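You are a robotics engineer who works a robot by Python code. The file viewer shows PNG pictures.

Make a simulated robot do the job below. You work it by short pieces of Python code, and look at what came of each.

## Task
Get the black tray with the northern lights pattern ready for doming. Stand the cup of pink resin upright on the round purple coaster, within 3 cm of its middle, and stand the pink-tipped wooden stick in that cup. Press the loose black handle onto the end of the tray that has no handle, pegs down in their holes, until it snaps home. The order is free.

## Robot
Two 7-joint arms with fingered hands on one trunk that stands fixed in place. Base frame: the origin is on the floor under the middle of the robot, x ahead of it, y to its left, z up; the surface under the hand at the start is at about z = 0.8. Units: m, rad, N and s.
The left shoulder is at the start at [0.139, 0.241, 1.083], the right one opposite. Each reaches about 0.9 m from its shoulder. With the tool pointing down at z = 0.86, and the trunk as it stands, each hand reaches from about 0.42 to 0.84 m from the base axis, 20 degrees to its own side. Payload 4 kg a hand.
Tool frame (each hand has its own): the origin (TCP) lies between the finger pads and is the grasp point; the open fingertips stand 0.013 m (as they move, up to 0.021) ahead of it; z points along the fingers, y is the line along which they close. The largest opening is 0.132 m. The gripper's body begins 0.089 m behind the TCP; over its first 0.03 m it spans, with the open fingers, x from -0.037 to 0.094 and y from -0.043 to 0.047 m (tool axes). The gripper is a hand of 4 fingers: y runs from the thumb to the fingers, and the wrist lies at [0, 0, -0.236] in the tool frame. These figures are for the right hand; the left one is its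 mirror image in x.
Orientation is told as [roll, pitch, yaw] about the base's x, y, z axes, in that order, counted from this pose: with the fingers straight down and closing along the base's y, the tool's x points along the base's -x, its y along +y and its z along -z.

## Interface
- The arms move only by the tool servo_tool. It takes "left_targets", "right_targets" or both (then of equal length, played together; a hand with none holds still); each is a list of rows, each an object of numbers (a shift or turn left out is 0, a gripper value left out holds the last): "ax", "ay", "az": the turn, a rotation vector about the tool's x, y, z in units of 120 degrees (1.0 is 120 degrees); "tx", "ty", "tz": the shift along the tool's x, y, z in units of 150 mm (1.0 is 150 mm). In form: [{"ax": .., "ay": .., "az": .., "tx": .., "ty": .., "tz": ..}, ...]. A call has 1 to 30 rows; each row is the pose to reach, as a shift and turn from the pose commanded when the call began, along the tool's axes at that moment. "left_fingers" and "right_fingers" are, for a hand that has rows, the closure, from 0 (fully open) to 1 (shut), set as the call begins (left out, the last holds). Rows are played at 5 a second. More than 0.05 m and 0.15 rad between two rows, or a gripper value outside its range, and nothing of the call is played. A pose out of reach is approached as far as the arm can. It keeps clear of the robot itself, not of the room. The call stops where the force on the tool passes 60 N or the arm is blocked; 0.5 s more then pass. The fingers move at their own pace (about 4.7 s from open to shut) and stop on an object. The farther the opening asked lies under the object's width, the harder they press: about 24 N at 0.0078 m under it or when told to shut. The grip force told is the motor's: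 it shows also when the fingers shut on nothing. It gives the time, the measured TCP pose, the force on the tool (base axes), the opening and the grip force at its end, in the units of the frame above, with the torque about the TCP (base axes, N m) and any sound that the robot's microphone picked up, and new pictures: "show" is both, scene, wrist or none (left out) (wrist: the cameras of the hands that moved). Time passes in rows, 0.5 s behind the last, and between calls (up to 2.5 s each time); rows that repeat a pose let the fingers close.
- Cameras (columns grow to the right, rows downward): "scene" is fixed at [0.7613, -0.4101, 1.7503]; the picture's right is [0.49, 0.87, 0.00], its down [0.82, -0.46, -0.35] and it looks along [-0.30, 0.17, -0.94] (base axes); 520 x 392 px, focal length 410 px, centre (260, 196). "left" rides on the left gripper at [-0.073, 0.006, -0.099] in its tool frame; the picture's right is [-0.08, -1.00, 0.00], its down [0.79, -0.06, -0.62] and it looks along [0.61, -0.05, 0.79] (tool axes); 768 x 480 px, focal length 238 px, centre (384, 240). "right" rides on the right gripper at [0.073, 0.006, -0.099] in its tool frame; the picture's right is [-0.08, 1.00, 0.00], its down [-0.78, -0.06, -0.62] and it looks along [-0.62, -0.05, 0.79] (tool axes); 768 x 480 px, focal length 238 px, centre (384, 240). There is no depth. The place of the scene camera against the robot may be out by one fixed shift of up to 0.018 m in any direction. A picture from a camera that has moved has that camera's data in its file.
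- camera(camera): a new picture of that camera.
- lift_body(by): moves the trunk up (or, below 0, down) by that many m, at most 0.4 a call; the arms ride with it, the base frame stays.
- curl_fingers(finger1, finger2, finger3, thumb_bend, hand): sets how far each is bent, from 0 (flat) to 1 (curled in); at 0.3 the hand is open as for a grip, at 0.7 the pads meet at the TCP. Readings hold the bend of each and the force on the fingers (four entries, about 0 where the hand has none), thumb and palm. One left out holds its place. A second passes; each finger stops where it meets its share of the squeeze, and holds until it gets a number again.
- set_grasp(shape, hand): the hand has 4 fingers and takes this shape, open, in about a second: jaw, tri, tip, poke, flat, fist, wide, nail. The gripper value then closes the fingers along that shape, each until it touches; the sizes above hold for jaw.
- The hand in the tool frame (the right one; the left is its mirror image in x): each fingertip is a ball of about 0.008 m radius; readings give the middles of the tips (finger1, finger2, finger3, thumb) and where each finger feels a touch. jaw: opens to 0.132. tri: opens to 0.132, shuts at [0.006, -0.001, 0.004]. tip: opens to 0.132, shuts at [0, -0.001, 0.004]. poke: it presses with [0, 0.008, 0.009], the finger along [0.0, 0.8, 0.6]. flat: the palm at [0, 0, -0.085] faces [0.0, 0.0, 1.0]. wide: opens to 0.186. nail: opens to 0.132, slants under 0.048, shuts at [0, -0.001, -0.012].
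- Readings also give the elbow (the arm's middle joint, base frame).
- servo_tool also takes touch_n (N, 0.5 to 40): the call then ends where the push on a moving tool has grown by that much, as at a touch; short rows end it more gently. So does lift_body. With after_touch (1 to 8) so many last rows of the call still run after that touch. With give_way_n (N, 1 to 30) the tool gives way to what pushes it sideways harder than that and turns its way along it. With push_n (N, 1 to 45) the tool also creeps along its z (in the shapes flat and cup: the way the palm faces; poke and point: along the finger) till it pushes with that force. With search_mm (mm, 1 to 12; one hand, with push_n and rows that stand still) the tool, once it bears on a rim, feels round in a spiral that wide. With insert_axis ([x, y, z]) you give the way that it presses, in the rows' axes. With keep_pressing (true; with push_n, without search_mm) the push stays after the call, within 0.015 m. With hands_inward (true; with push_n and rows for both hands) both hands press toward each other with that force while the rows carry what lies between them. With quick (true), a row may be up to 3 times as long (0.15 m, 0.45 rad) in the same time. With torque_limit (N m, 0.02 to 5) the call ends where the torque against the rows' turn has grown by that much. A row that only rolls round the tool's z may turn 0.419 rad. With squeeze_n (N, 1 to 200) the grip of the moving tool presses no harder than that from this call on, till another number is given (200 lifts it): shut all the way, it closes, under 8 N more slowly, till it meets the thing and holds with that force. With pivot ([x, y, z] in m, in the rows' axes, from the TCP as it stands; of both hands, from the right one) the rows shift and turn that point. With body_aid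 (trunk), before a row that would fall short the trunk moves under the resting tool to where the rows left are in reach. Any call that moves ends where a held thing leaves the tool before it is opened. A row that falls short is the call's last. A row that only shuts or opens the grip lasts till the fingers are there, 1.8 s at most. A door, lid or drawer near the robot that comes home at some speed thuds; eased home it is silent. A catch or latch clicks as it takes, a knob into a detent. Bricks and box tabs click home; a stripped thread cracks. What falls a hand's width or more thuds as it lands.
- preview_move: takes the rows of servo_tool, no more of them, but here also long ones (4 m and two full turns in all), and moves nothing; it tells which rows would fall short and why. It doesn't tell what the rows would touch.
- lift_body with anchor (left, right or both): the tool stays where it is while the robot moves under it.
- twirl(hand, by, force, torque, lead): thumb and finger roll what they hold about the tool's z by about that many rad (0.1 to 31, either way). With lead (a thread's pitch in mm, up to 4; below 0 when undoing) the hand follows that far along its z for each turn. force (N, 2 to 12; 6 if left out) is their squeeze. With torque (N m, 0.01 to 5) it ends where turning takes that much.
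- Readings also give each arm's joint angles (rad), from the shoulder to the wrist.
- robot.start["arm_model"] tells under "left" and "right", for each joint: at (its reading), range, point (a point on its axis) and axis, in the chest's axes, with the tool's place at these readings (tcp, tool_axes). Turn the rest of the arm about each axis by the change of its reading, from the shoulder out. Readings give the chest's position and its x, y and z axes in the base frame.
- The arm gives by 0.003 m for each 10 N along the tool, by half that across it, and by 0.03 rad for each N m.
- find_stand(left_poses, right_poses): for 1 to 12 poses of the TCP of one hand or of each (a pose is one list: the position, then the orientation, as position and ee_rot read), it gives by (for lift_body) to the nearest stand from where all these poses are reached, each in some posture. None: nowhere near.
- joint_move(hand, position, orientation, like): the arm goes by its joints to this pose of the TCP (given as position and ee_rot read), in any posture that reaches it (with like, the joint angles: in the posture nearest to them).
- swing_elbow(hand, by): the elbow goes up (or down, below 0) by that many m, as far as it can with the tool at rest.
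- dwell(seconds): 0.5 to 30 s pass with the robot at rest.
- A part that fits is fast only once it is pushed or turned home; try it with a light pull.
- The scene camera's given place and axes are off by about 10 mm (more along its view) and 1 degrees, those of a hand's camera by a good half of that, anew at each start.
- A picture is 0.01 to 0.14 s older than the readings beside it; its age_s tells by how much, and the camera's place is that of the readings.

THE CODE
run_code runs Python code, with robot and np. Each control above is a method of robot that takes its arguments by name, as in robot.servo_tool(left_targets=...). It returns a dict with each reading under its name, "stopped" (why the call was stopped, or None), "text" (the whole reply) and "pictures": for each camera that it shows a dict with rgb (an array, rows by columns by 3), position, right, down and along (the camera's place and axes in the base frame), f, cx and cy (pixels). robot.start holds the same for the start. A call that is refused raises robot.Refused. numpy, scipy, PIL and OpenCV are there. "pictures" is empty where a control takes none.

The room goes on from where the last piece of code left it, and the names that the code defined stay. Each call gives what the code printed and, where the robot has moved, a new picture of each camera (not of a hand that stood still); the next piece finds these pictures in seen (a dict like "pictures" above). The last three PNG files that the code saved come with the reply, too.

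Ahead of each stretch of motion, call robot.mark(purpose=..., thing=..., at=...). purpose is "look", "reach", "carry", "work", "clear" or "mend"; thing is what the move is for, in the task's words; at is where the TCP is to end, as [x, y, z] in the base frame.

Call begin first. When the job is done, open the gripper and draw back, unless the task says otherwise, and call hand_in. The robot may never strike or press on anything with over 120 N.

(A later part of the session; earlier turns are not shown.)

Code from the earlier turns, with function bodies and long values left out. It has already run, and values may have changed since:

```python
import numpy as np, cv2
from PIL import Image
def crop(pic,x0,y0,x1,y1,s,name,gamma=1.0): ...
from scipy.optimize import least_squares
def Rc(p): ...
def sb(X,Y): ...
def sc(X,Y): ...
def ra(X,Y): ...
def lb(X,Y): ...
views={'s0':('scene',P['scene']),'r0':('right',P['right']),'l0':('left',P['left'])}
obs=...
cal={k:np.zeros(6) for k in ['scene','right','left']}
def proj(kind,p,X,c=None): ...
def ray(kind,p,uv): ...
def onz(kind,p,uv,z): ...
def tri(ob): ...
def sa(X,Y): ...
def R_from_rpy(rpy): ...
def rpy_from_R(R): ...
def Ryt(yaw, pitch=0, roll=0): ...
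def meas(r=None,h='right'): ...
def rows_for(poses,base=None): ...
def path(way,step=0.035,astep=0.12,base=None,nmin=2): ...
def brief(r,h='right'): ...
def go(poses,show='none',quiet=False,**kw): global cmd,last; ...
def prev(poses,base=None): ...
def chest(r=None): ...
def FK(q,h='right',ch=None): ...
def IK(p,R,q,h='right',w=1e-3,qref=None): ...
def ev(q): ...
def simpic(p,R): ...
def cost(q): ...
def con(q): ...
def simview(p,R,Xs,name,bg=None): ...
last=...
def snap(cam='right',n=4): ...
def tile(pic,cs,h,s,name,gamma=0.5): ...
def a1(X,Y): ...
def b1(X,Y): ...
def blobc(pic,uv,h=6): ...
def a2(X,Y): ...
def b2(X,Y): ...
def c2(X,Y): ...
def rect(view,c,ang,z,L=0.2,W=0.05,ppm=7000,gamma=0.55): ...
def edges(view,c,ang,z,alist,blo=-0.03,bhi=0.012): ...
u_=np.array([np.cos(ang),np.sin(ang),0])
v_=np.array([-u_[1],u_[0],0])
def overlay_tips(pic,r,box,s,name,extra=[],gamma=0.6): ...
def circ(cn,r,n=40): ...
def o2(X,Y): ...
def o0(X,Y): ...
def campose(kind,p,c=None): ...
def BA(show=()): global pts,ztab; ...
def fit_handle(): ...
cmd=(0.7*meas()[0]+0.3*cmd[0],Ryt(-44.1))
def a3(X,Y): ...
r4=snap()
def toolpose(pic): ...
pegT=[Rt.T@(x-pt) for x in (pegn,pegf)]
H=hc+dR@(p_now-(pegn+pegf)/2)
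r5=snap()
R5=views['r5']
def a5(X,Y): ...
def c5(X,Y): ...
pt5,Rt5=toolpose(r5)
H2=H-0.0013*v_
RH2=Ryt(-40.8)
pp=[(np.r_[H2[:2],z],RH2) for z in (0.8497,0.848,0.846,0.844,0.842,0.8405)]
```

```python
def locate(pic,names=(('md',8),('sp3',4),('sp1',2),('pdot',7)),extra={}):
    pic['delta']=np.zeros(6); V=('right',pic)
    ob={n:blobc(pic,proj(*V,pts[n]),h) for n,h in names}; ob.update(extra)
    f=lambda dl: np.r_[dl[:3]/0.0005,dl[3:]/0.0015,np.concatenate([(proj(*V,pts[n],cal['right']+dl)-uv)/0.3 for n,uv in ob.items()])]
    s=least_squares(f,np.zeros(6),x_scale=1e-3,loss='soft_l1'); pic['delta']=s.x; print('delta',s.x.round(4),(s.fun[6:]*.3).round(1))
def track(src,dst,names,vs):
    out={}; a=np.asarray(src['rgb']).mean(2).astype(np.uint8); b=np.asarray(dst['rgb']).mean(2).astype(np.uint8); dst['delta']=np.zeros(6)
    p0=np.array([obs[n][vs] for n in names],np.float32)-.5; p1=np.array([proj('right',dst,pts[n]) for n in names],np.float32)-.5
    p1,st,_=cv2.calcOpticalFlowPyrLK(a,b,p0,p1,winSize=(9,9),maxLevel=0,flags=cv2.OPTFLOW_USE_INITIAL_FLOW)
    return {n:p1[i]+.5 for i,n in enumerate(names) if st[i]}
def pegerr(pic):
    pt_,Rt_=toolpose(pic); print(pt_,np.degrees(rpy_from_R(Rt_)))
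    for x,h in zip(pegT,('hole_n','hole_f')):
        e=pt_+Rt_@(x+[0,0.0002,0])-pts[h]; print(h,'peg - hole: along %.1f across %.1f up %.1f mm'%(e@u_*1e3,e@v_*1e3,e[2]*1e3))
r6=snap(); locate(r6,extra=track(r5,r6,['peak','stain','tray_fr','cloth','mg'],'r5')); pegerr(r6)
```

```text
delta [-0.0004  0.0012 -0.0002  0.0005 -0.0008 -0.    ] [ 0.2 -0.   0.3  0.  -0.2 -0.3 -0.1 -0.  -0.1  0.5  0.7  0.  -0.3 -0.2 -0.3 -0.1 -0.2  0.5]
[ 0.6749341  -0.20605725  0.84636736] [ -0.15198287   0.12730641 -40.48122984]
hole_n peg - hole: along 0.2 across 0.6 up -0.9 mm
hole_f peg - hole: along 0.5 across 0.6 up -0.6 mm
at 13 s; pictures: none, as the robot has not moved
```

```python
r=go([cmd]*6,push_n=25,search_mm=2.5)
r7=snap(); locate(r7,extra=track(r5,r7,['peak','stain','tray_fr','cloth','mg'],'r5')); pegerr(r7)
Image.fromarray(np.hstack([cv2.resize((255*(x['rgb'][30:340,335:425]/255)**0.45).astype(np.uint8),None,fx=4,fy=4,interpolation=cv2.INTER_CUBIC) for x in (r6,r7)])).save('b.png')
```

```text
clock: 27.9
right_position: [0.6755, -0.2049, 0.838]
right_ee_rot: [0.003, 0.001, -0.71]
right_contact_force: [-4.0, -0.3, 6.0]
right_mean force: [-0.22, -0.28, 4.87]
right_moment: [0.05, -0.06, -0.02]
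right_gripper_width: 0.0119
right_grip_force: 23.6
right_shape: jaw
right_bend: [0.69, 0.69, 0.68, 0.67]
right_finger forces: [7.6, 7.1, 7.3, 0.0, 25.2, 0.1]
right_fingertips: [[0.023, 0.0106, 0.004], [0.0, 0.0106, 0.004], [-0.023, 0.0112, 0.0043], [-0.0003, -0.0129, 0.0038]]
right_touch: [[0.0229, 0.0054, 0.0035], [0.0005, 0.0059, 0.0042], [-0.0234, 0.0068, 0.0036], [-0.0002, -0.007, 0.0025]]
right_joint angles: [2.513, 0.26, 0.45, 1.428, -0.66, -0.92, -0.367]
right_elbow: [0.4348, -0.3187, 1.2483]
right joints allow a turn about the tool's z of: [3.665, -2.793]
the right tool went since the first touch: [0.0012, 0.0008, -0.0067]
trunk travel left (down, up): [-0.102, 0.25]
chest position: [0.1185, 0.0003, 1.0906]
chest axes: [[0.9386, 0.0, -0.345], [0.0, 1.0, -0.0001], [0.345, 0.0001, 0.9386]]
heard: snap
stopped in row 6 (right hand): it sank and bears again, or is held from two sides; the commanded pose is now the measured one
delta [-0.0013  0.0003 -0.0009  0.0019 -0.0029 -0.0005] [-0.   0.2  0.5 -0.3  0.1 -0.5 -0.1  0.  -0.1  0.4 15.5  0.4 -0.4 -1.  -0.  -0.5 -1.1  0.5]
[ 0.67610383 -0.20534253  0.83966538] [  0.21055642  -0.03537239 -40.56395754]
hole_n peg - hole: along 0.6 across 2.2 up -7.7 mm
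hole_f peg - hole: along 0.9 across 2.0 up -7.2 mm
at 28 s; pictures: scene, right, b.png
```

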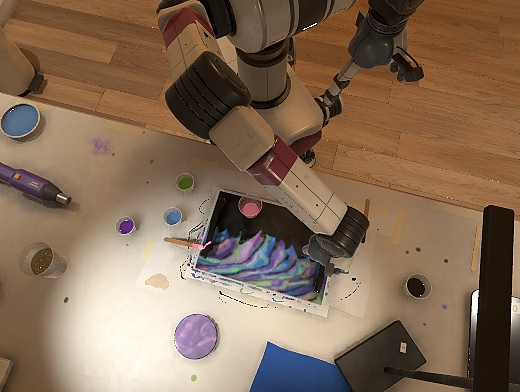

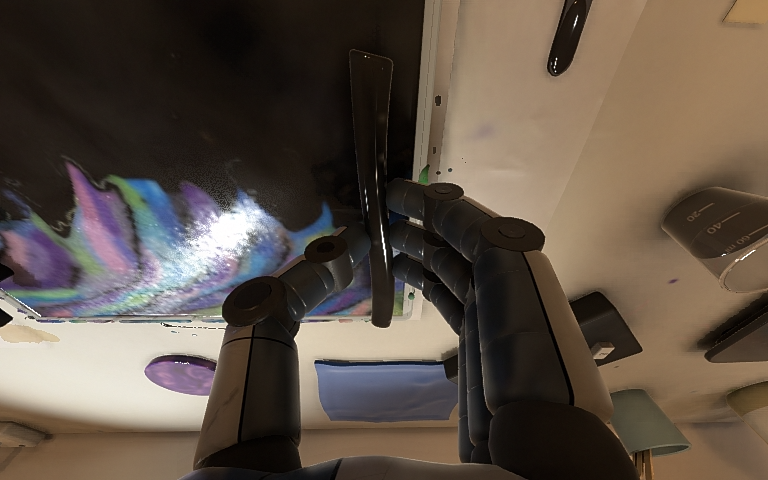

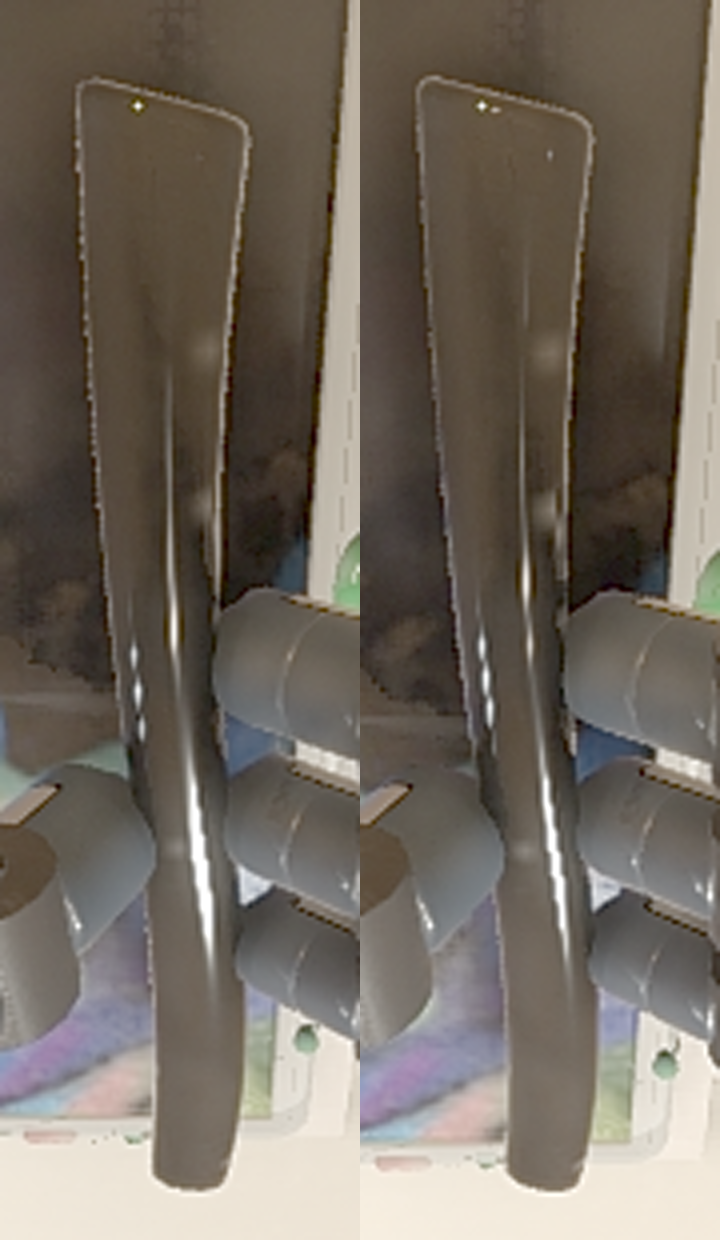

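```python
p0=cmd[0].copy(); Rp=cmd[1]
robot.mark(purpose='work',thing='loose black handle',at=(p0+[0,0,0.0035]).tolist())
pp=[(p0-0.001*v_*min(1,k/2)+[0,0,0.001*k],Rp) for k in (1.2,2.4,3.5,3.5,3.5)]
r=go(pp,touch_n=12)
r8=snap(); locate(r8,extra=track(r5,r8,['peak','tray_fr','cloth','mg'],'r5')); pegerr(r8)
Image.fromarray(np.hstack([cv2.resize((255*(x['rgb'][30:340,335:475]/255)**0.45).astype(np.uint8),None,fx=4,fy=4,interpolation=cv2.INTER_CUBIC) for x in (r7,r8)])).save('b.png')
```

```text
clock: 29.1
right_position: [0.6772, -0.2068, 0.8392]
right_ee_rot: [0.004, -0.001, -0.71]
right_contact_force: [-0.1, 1.9, -1.5]
right_mean force: [0.0, 1.59, -1.24]
right_moment: [0.07, -0.01, -0.01]
right_gripper_width: 0.0116
right_grip_force: 24.1
right_shape: jaw
right_bend: [0.68, 0.68, 0.68, 0.67]
right_finger forces: [7.6, 6.7, 6.9, 0.1, 20.6, 0.1]
right_fingertips: [[0.0233, 0.012, 0.0042], [0.0004, 0.0118, 0.0043], [-0.023, 0.0112, 0.0043], [-0.0003, -0.0129, 0.0038]]
right_touch: [[0.0224, 0.0068, 0.0052], [0.001, 0.005, 0.0042], [-0.0235, 0.0061, 0.0038], [0.0002, -0.0068, 0.0027]]
right_joint angles: [2.515, 0.262, 0.449, 1.431, -0.661, -0.918, -0.368]
right_elbow: [0.4295, -0.3172, 1.2497]
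right joints allow a turn about the tool's z of: [3.665, -2.793]
trunk travel left (down, up): [-0.102, 0.25]
chest position: [0.1201, -0.0006, 1.0907]
chest axes: [[0.9387, 0.0, -0.3446], [0.0, 1.0, -0.0001], [0.3446, 0.0001, 0.9387]]
delta [-0.0014  0.0008 -0.0016  0.0039  0.0004  0.0002] [-0.3  0.1  0.3  0.2  0.3  0.1  0.  -0.2 -1.2 -0.1  0.3 -0.1  0.3  0.  -0.9  0. ]
[ 0.67635    -0.20645609  0.84048655] [  0.38803476  -0.08176211 -40.64980853]
hole_n peg - hole: along 1.6 across 1.7 up -6.9 mm
hole_f peg - hole: along 1.9 across 1.4 up -6.3 mm
at 29 s; pictures: scene, b.png
```

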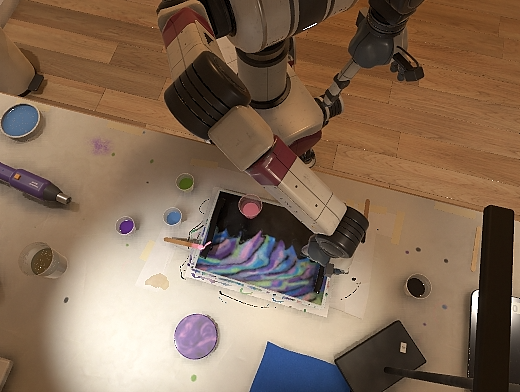

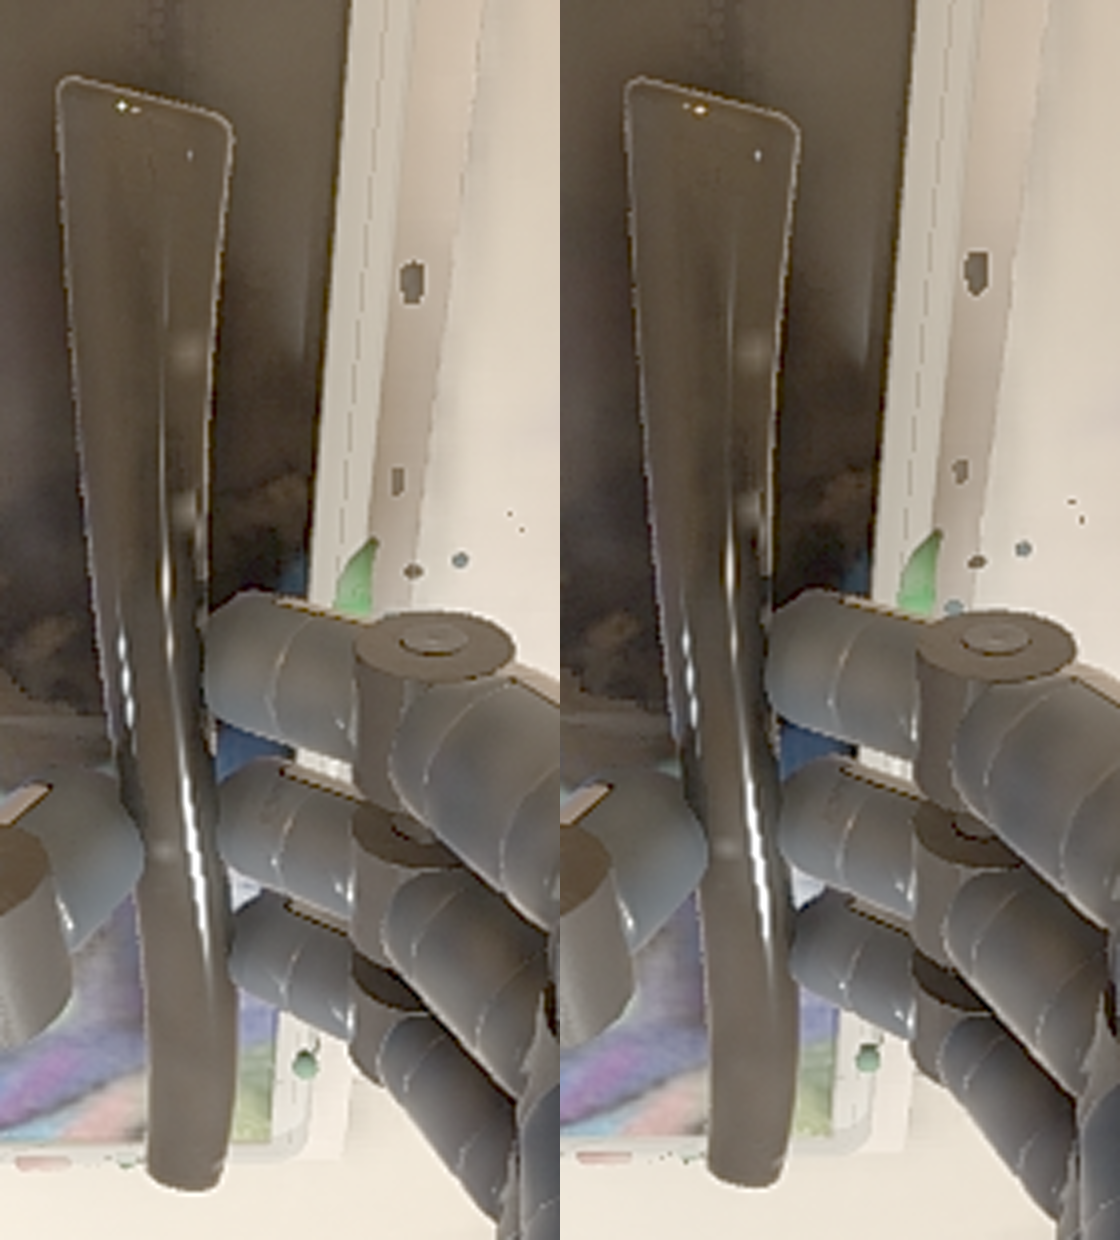

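```python
p1=cmd[0].copy()
pp=[(p1-0.001*u_*min(1,k/2)+[0,0,0.001*k],Rp) for k in (1.3,2.5,2.5,2.5,2.5)]
r=go(pp,touch_n=6)
r9=snap(); locate(r9,names=(('sp3',4),('sp1',2),('pdot',7)),extra=track(r5,r9,['cloth'],'r5')); pegerr(r9)
Image.fromarray(np.hstack([cv2.resize((255*(x['rgb'][30:340,300:475]/255)**0.45).astype(np.uint8),None,fx=4,fy=4,interpolation=cv2.INTER_CUBIC) for x in (r8,r9)])).save('b.png')
def flow(a,b,P_):
    A=np.asarray(a['rgb']).mean(2).astype(np.uint8);B=np.asarray(b['rgb']).mean(2).astype(np.uint8)
    p0_=np.array(list(P_.values()),np.float32); p1_,st,_=cv2.calcOpticalFlowPyrLK(A,B,p0_,None,winSize=(13,13),maxLevel=1)
    print({n:(p1_[i]-p0_[i]).round(1).tolist() for i,n in enumerate(P_)})
FP={'handle_far':(381,325),'tray_bluepeak':(325,205),'tray_peak':(68,160),'mould_green':(411,295),'plate_md':(438,100),'table':(450,169),'pdot':(673,281)}
flow(r7,r8,FP);flow(r8,r9,FP)
```

```text
clock: 30.3
right_position: [0.6759, -0.2051, 0.842]
right_ee_rot: [0.004, -0.001, -0.71]
right_contact_force: [-1.0, 0.5, -2.3]
right_mean force: [0.11, 0.0, -3.24]
right_moment: [0.06, -0.02, 0.02]
right_gripper_width: 0.0116
right_grip_force: 23.6
right_shape: jaw
right_bend: [0.68, 0.68, 0.68, 0.67]
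right_finger forces: [7.1, 6.5, 6.9, 0.1, 20.7, 0.1]
right_fingertips: [[0.0233, 0.012, 0.0042], [0.0004, 0.0118, 0.0043], [-0.023, 0.0112, 0.0043], [-0.0003, -0.0129, 0.0038]]
right_touch: [[0.0225, 0.0055, 0.005], [0.0004, 0.0057, 0.0044], [-0.0226, 0.0062, 0.0039], [-0.0004, -0.0067, 0.0032]]
right_joint angles: [2.52, 0.262, 0.449, 1.435, -0.66, -0.92, -0.368]
right_elbow: [0.4326, -0.3192, 1.2489]
right joints allow a turn about the tool's z of: [3.665, -2.793]
trunk travel left (down, up): [-0.102, 0.25]
chest position: [0.1201, -0.0008, 1.0908]
chest axes: [[0.9388, 0.0, -0.3445], [0.0, 1.0, 0.0001], [0.3445, -0.0001, 0.9388]]
delta [-0.0007 -0.0003 -0.0001  0.0005 -0.0027 -0.0001] [-0.8 -0.3  1.4  1.8  0.  -0.2 -0.5 -0. ]
[ 0.67670642 -0.20592954  0.84152109] [  0.34466391  -0.17803667 -40.63971631]
hole_n peg - hole: along 1.5 across 2.3 up -6.0 mm
hole_f peg - hole: along 1.8 across 2.0 up -5.2 mm
{'handle_far': [0.0, -0.800000011920929], 'tray_bluepeak': [0.8999999761581421, 0.10000000149011612], 'tray_peak': [1.5, -1.0], 'mould_green': [0.699999988079071, -1.399999976158142], 'plate_md': [1.100000023841858, -2.5999999046325684], 'table': [0.800000011920929, -2.799999952316284], 'pdot': [0.0, -2.4000000953674316]}
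{'handle_far': [0.20000000298023224, -0.0], 'tray_bluepeak': [0.30000001192092896, 0.10000000149011612], 'tray_peak': [2.799999952316284, 0.20000000298023224], 'mould_green': [0.10000000149011612, -0.8999999761581421], 'plate_md': [-0.20000000298023224, 0.8999999761581421], 'table': [-0.4000000059604645, -0.10000000149011612], 'pdot': [-2.0, -0.699999988079071]}
at 30 s; pictures: scene, b.png
```

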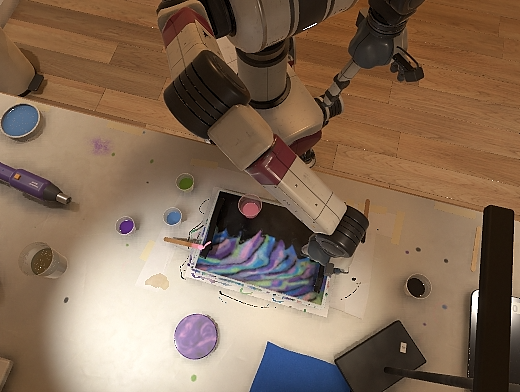

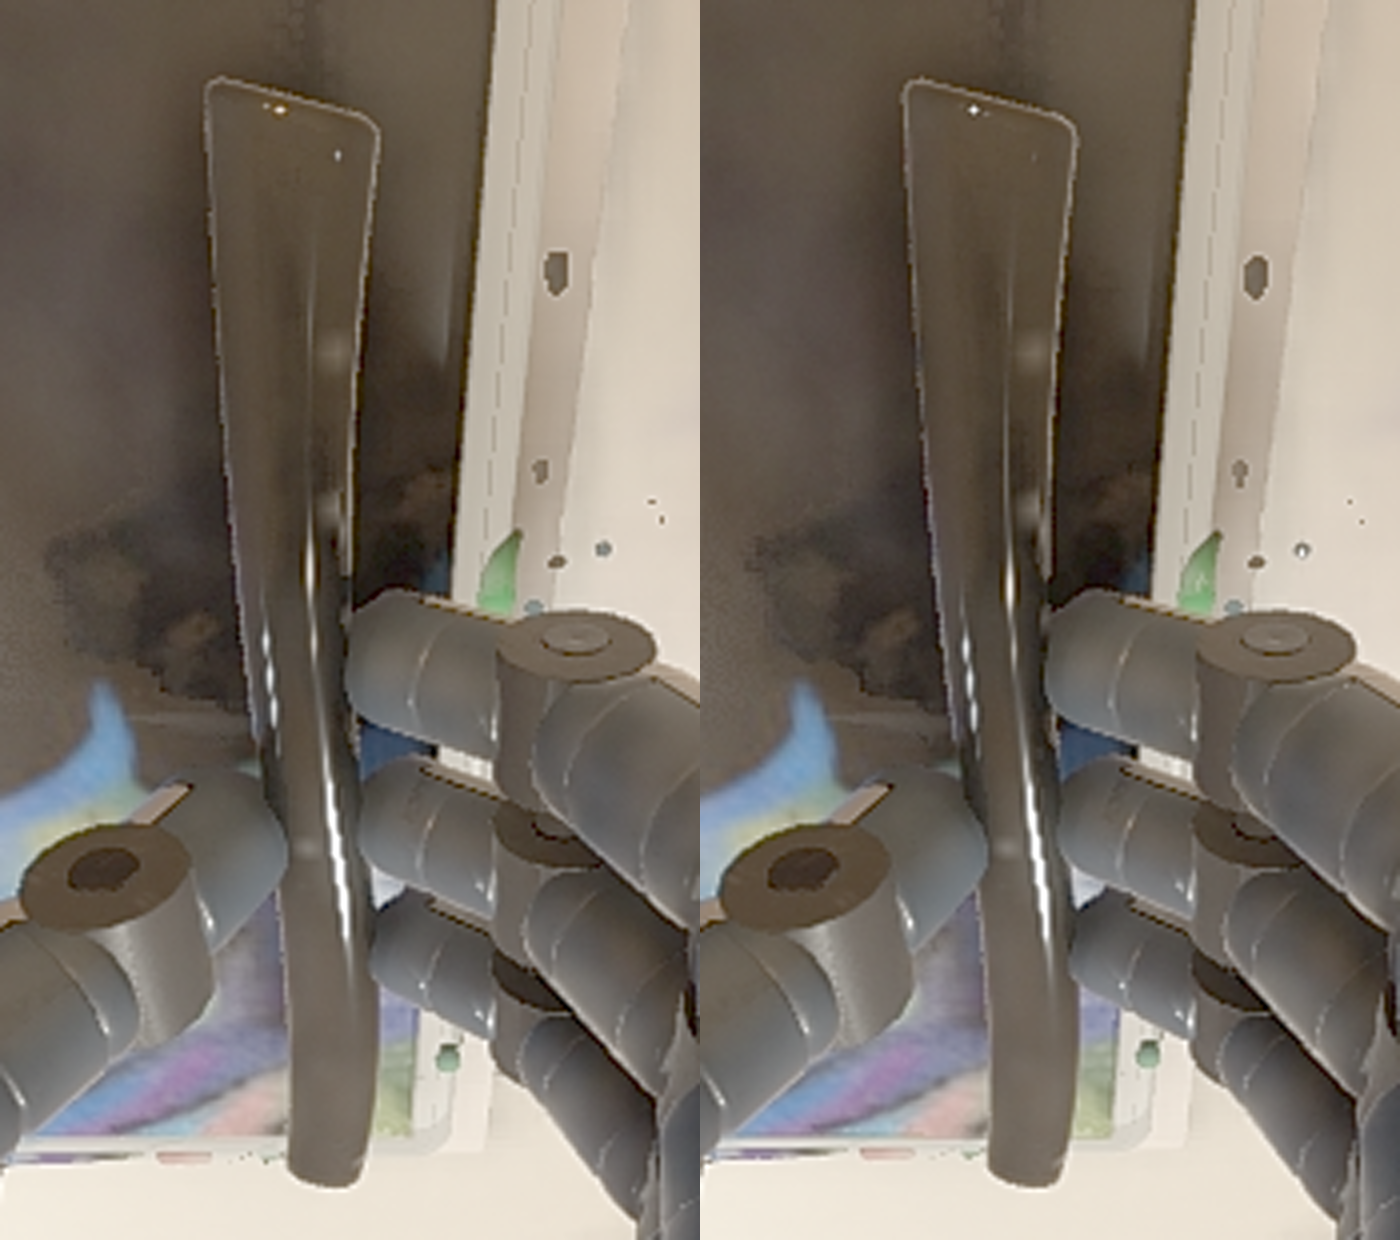

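```python
cup=pts['pinkrim'].copy(); co=pts['coaster'].copy(); print(cup,co,pts['tray_nr'],pts['peak'],pts['stick_lo'],pts['stick_hi'])
plan=[([0.67,-0.207,0.89],Ryt(-45)),([0.4885,-0.2923,0.905],Ryt(-80)),([0.4885,-0.2923,0.855],Ryt(-80)),([0.4885,-0.2923,0.91],Ryt(-80)),([0.679,-0.537,0.90],Ryt(-110)),([0.679,-0.537,0.845],Ryt(-110)),([0.679,-0.537,0.90],Ryt(-110)),
([0.455,-0.495,0.875],Ryt(-137,30)),([0.471,-0.478,0.82],Ryt(-137,30)),([0.471,-0.478,0.90],Ryt(-137,30)),([0.58,-0.52,0.95],Ryt(-110,-10)),([0.68,-0.565,0.95],Ryt(-90,-50)),([0.68,-0.565,0.875],Ryt(-90,-50)),([0.66,-0.52,0.96],Ryt(-90,-45))]
r=prev(plan)
```

```text
[ 0.48838745 -0.29221174  0.8635573 ] [ 0.67916778 -0.53700009  0.80620693] [ 0.4044887  -0.33275802  0.81544068] [ 0.54008271 -0.29392408  0.81624956] [ 0.44425113 -0.50233656  0.80081579] [ 0.5225174  -0.43185419  0.84467619]
every row is in reach
right fingertips at the last pose, as now bent (base frame): [[0.675, -0.507, 0.938], [0.675, -0.523, 0.955], [0.675, -0.539, 0.972], [0.65, -0.522, 0.956]]
at 30 s; pictures: scene
```

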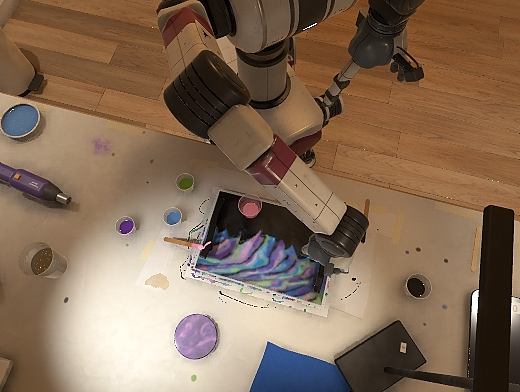

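```python
pd=cmd[0].copy(); pd[2]=0.839
r=go([(pd+[0,0,0.002],Rp),(pd,Rp)],quiet=True); print(r['stopped'],r['right_position'],r['right_contact_force'])
robot.mark(purpose='clear',thing='loose black handle',at=(pd+[0,0,0.025]).tolist())
r=go([(pd,Rp)]*3+[(pd+[0,0,z],Rp) for z in (0.003,0.012,0.025)],right_fingers=0.38,quiet=True); print(r['stopped'],r['right_position'],r['right_contact_force'],r['right_gripper_width'],r.get('heard'))
if r['stopped'] is None:
    robot.mark(purpose='reach',thing='cup of pink resin',at=[float(cup[0]),float(cup[1]),0.855])
    pp=path([([0.62,-0.232,0.897],Ryt(-52)),([cup[0],cup[1],0.898],Ryt(-80))],step=0.032)
    print(len(pp)); r=go(pp)
    r10=snap(); views['r10']=('right',r10)
    overlay_tips(r10,r,(200,60,600,400),4,'a.png',[circ(cup,0.0275,80)],gamma=0.7)
```

```text
None [0.6763, -0.2048, 0.839] [0.6, -1.2, 4.2]
None [0.6772, -0.2057, 0.8618] [0.8, 0.0, 0.8] 0.0814 None
9
clock: 37.0
right_position: [0.4913, -0.2919, 0.8957]
right_ee_rot: [0.0, -0.004, -1.395]
right_contact_force: [0.2, 0.6, 0.3]
right_moment: [-0.02, -0.01, 0.01]
right_gripper_width: 0.0814
right_grip_force: 0.0
right_shape: jaw
right_bend: [0.45, 0.45, 0.45, 0.46]
right_finger forces: [0.1, 0.0, 0.0, 0.0, 0.1, 0.1]
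right_fingertips: [[0.0228, 0.0494, 0.0054], [-0.0001, 0.049, 0.0048], [-0.0236, 0.0492, 0.0059], [-0.0004, -0.0503, 0.0041]]
right_joint angles: [2.967, 0.84, 0.44, 2.185, -1.145, -1.07, 0.681]
right_elbow: [0.2814, -0.4906, 1.2763]
right joints allow a turn about the tool's z of: [2.269, -3.665]
trunk travel left (down, up): [-0.101, 0.25]
chest position: [0.1213, 0.0002, 1.0901]
chest axes: [[0.9374, -0.0001, -0.3483], [0.0001, 1.0, -0.0002], [0.3483, 0.0002, 0.9374]]
at 37 s; pictures: scene, right, a.png
```

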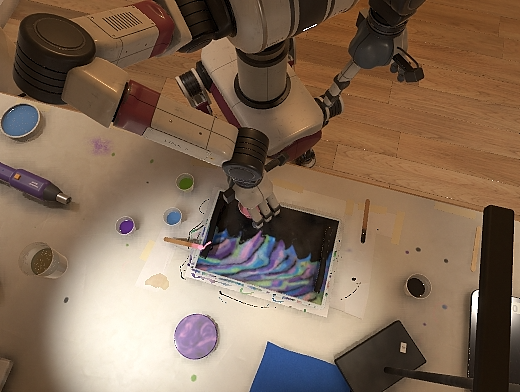

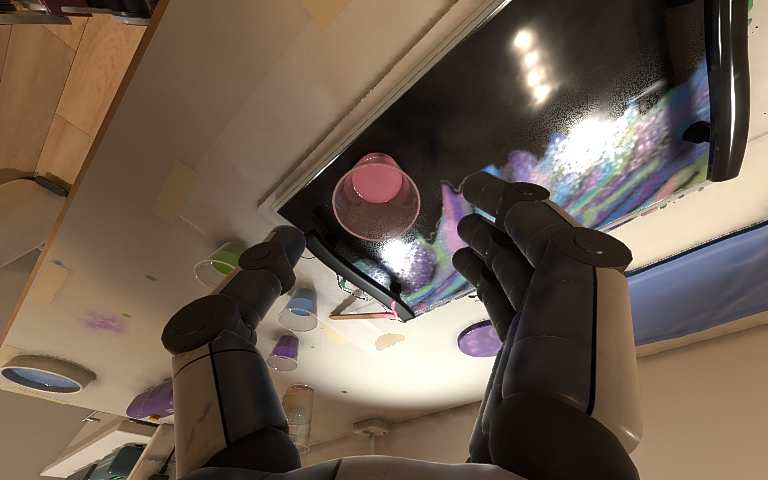

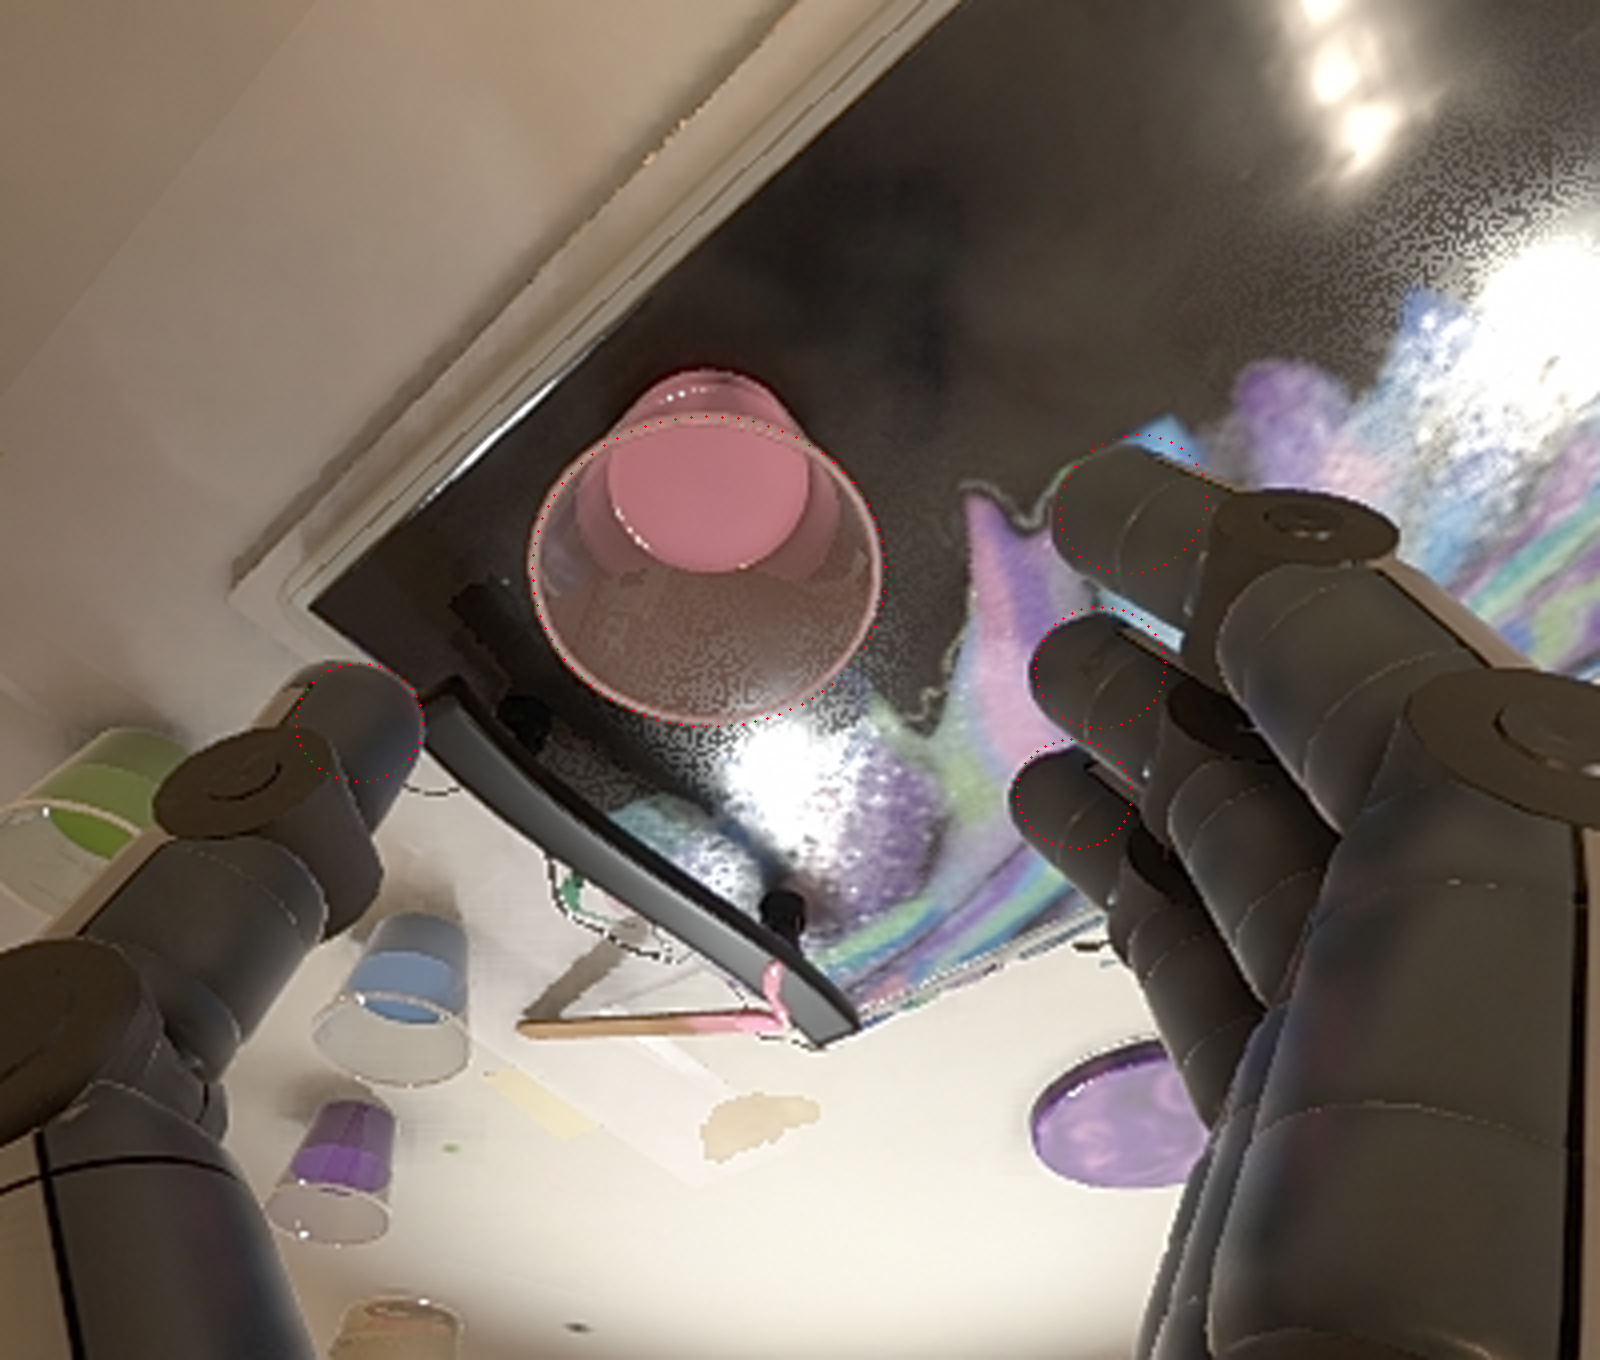

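```python
r10['delta']=np.zeros(6); print(toolpose(r10)[0])
crop(r10,640,0,768,200,6,'c.png',0.55)
GC=np.array([cup[0]+0.0003,cup[1],0.855]); RC=Ryt(-80)
r=go(path([(GC,RC)],step=0.018),right_fingers=0.47,quiet=True); print(r['stopped'],r['right_position'],r['right_contact_force'],r['right_gripper_width'],r['right_finger forces'])
if r['stopped'] is None and np.linalg.norm(np.array(r['right_position'])-GC)<0.003:
    r=go([(GC,RC)]*7,right_fingers=1.0,squeeze_n=6)
r11=snap(); overlay_tips(r11,r,(200,100,600,400),4,'a.png',[circ(cup,0.0275,80)],gamma=0.7)
```

```text
[ 0.49041052 -0.29292728  0.89622478]
None [0.4916, -0.2932, 0.8525] [0.6, -0.2, 0.0] 0.0695 [0.0, 0.1, 0.0, 0.0, 0.0, 0.0]
at 38 s; pictures: scene, right, c.png, a.png
```

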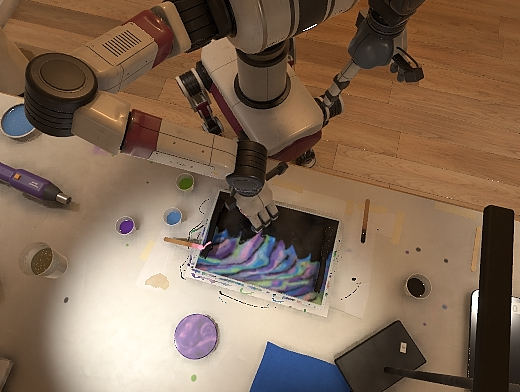

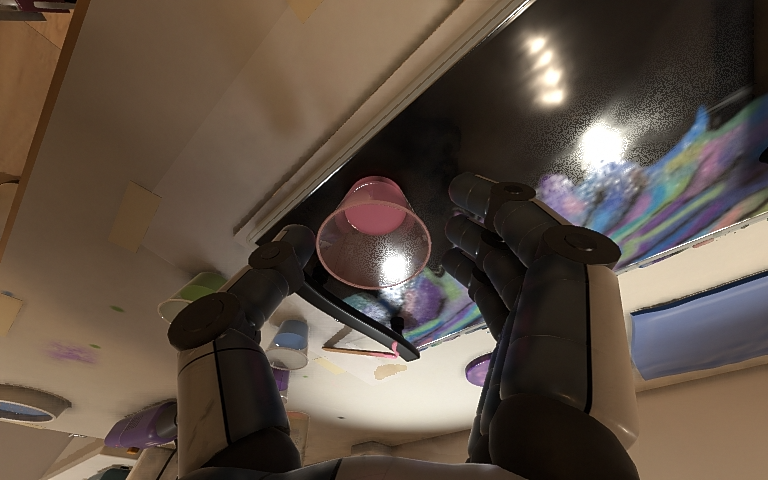

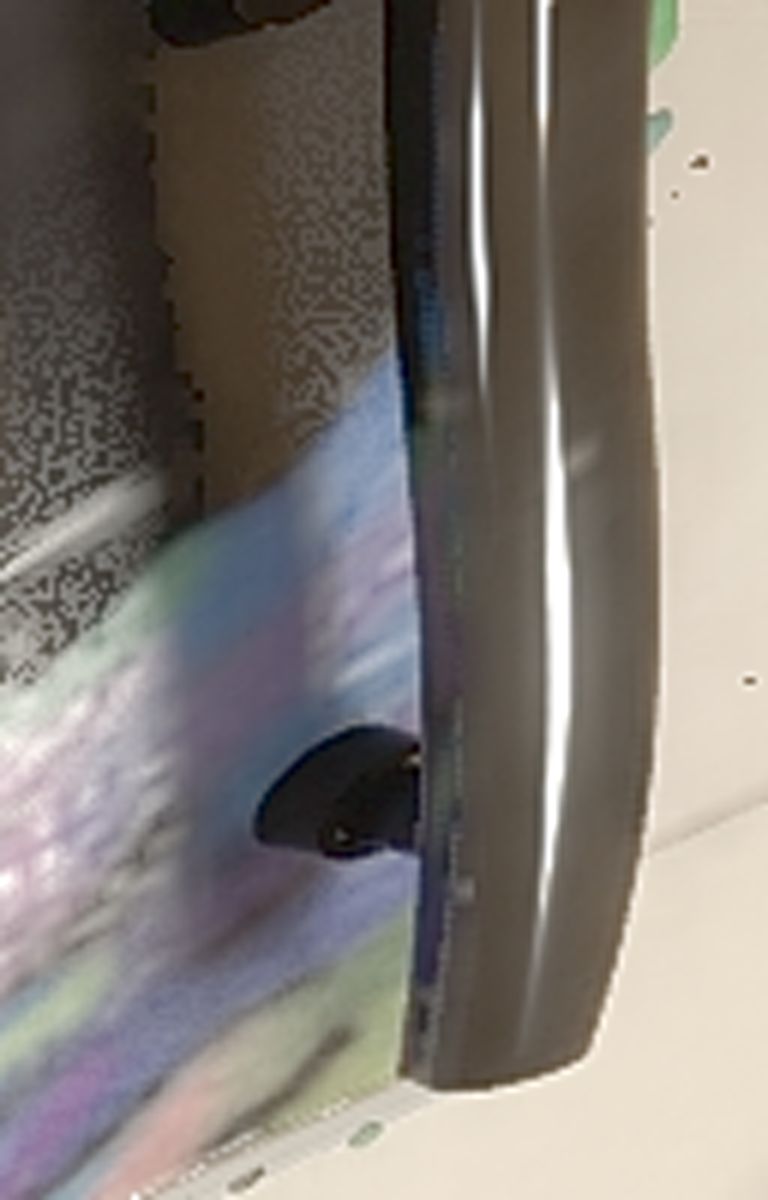

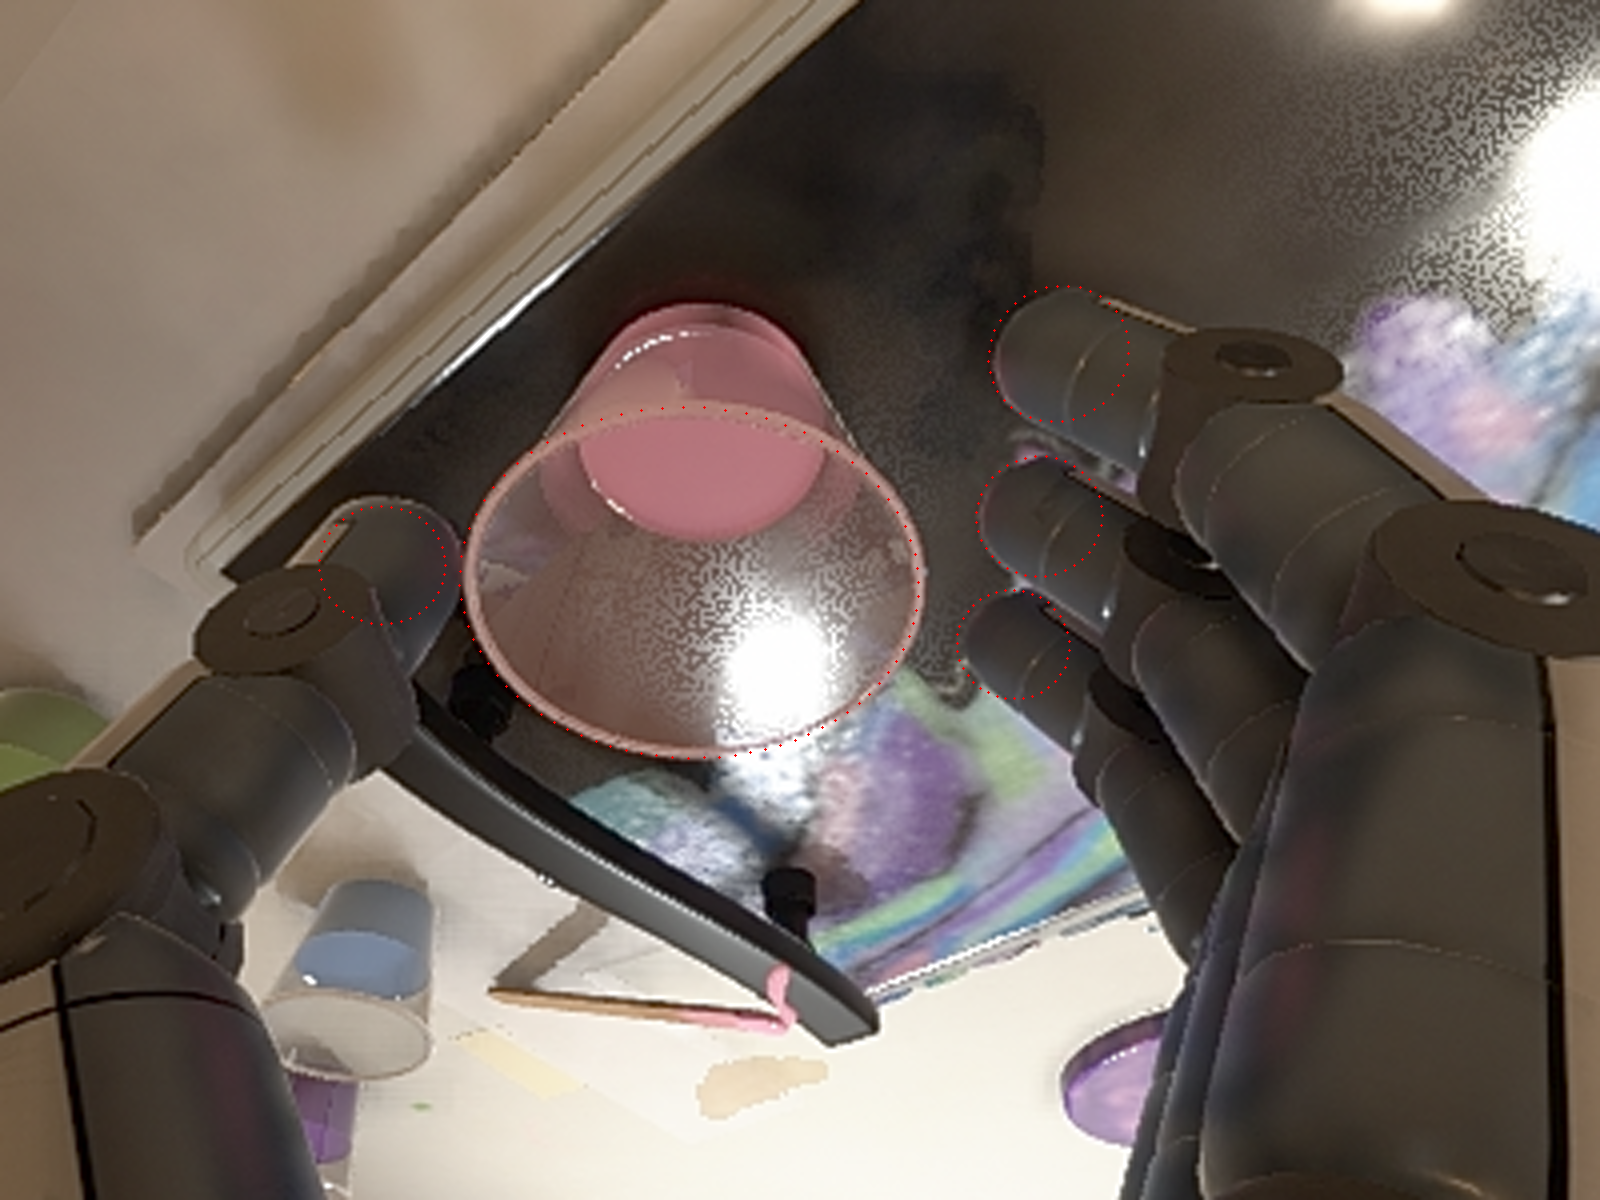

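```python
r11['delta']=np.zeros(6); print(toolpose(r11)[0],np.degrees(rpy_from_R(toolpose(r11)[1])),np.degrees(last['right_ee_rot']))
cmd=(0.5*(meas()[0]+toolpose(r11)[0]),cmd[1])
GC=np.array([cup[0]+0.0003,cup[1],0.853])
r=go([(GC,RC)]*7,right_fingers=1.0,squeeze_n=6)
r12=snap(); overlay_tips(r12,r,(200,100,600,400),4,'a.png',[circ(cup,0.0275,80)],gamma=0.7)
```

```text
[ 0.49229572 -0.29276802  0.85331405] [ -0.06335598  -0.39544758 -79.85554324] [ -0.17188734  -0.22918312 -79.81302086]
clock: 40.3
right_position: [0.4875, -0.2928, 0.8532]
right_ee_rot: [-0.003, -0.006, -1.393]
right_contact_force: [0.4, 0.0, 0.3]
right_mean force: [-0.07, 0.0, 0.03]
right_moment: [0.01, 0.01, 0.01]
right_gripper_width: 0.037
right_grip_force: 0.1
right_shape: jaw
right_bend: [0.63, 0.56, 0.63, 0.56]
right_finger forces: [0.3, 0.0, 1.1, 0.0, 1.4, 0.0]
right_fingertips: [[0.0225, 0.0188, 0.0047], [-0.0004, 0.0296, 0.0046], [-0.0231, 0.0171, 0.0058], [0.0, -0.0325, 0.0045]]
right_touch: [[0.017, 0.0144, 0.0044], -, [-0.0198, 0.0127, 0.0058], [-0.0022, -0.0253, 0.0033]]
right_joint angles: [2.773, 0.944, 0.567, 2.208, -1.332, -1.11, 0.789]
right_elbow: [0.2974, -0.5092, 1.2236]
right joints allow a turn about the tool's z of: [2.443, -3.84]
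trunk travel left (down, up): [-0.101, 0.25]
chest position: [0.1212, 0.0, 1.0898]
chest axes: [[0.9372, 0.0, -0.3489], [0.0, 1.0, 0.0], [0.3489, 0.0, 0.9372]]
at 40 s; pictures: scene, right, a.png
```

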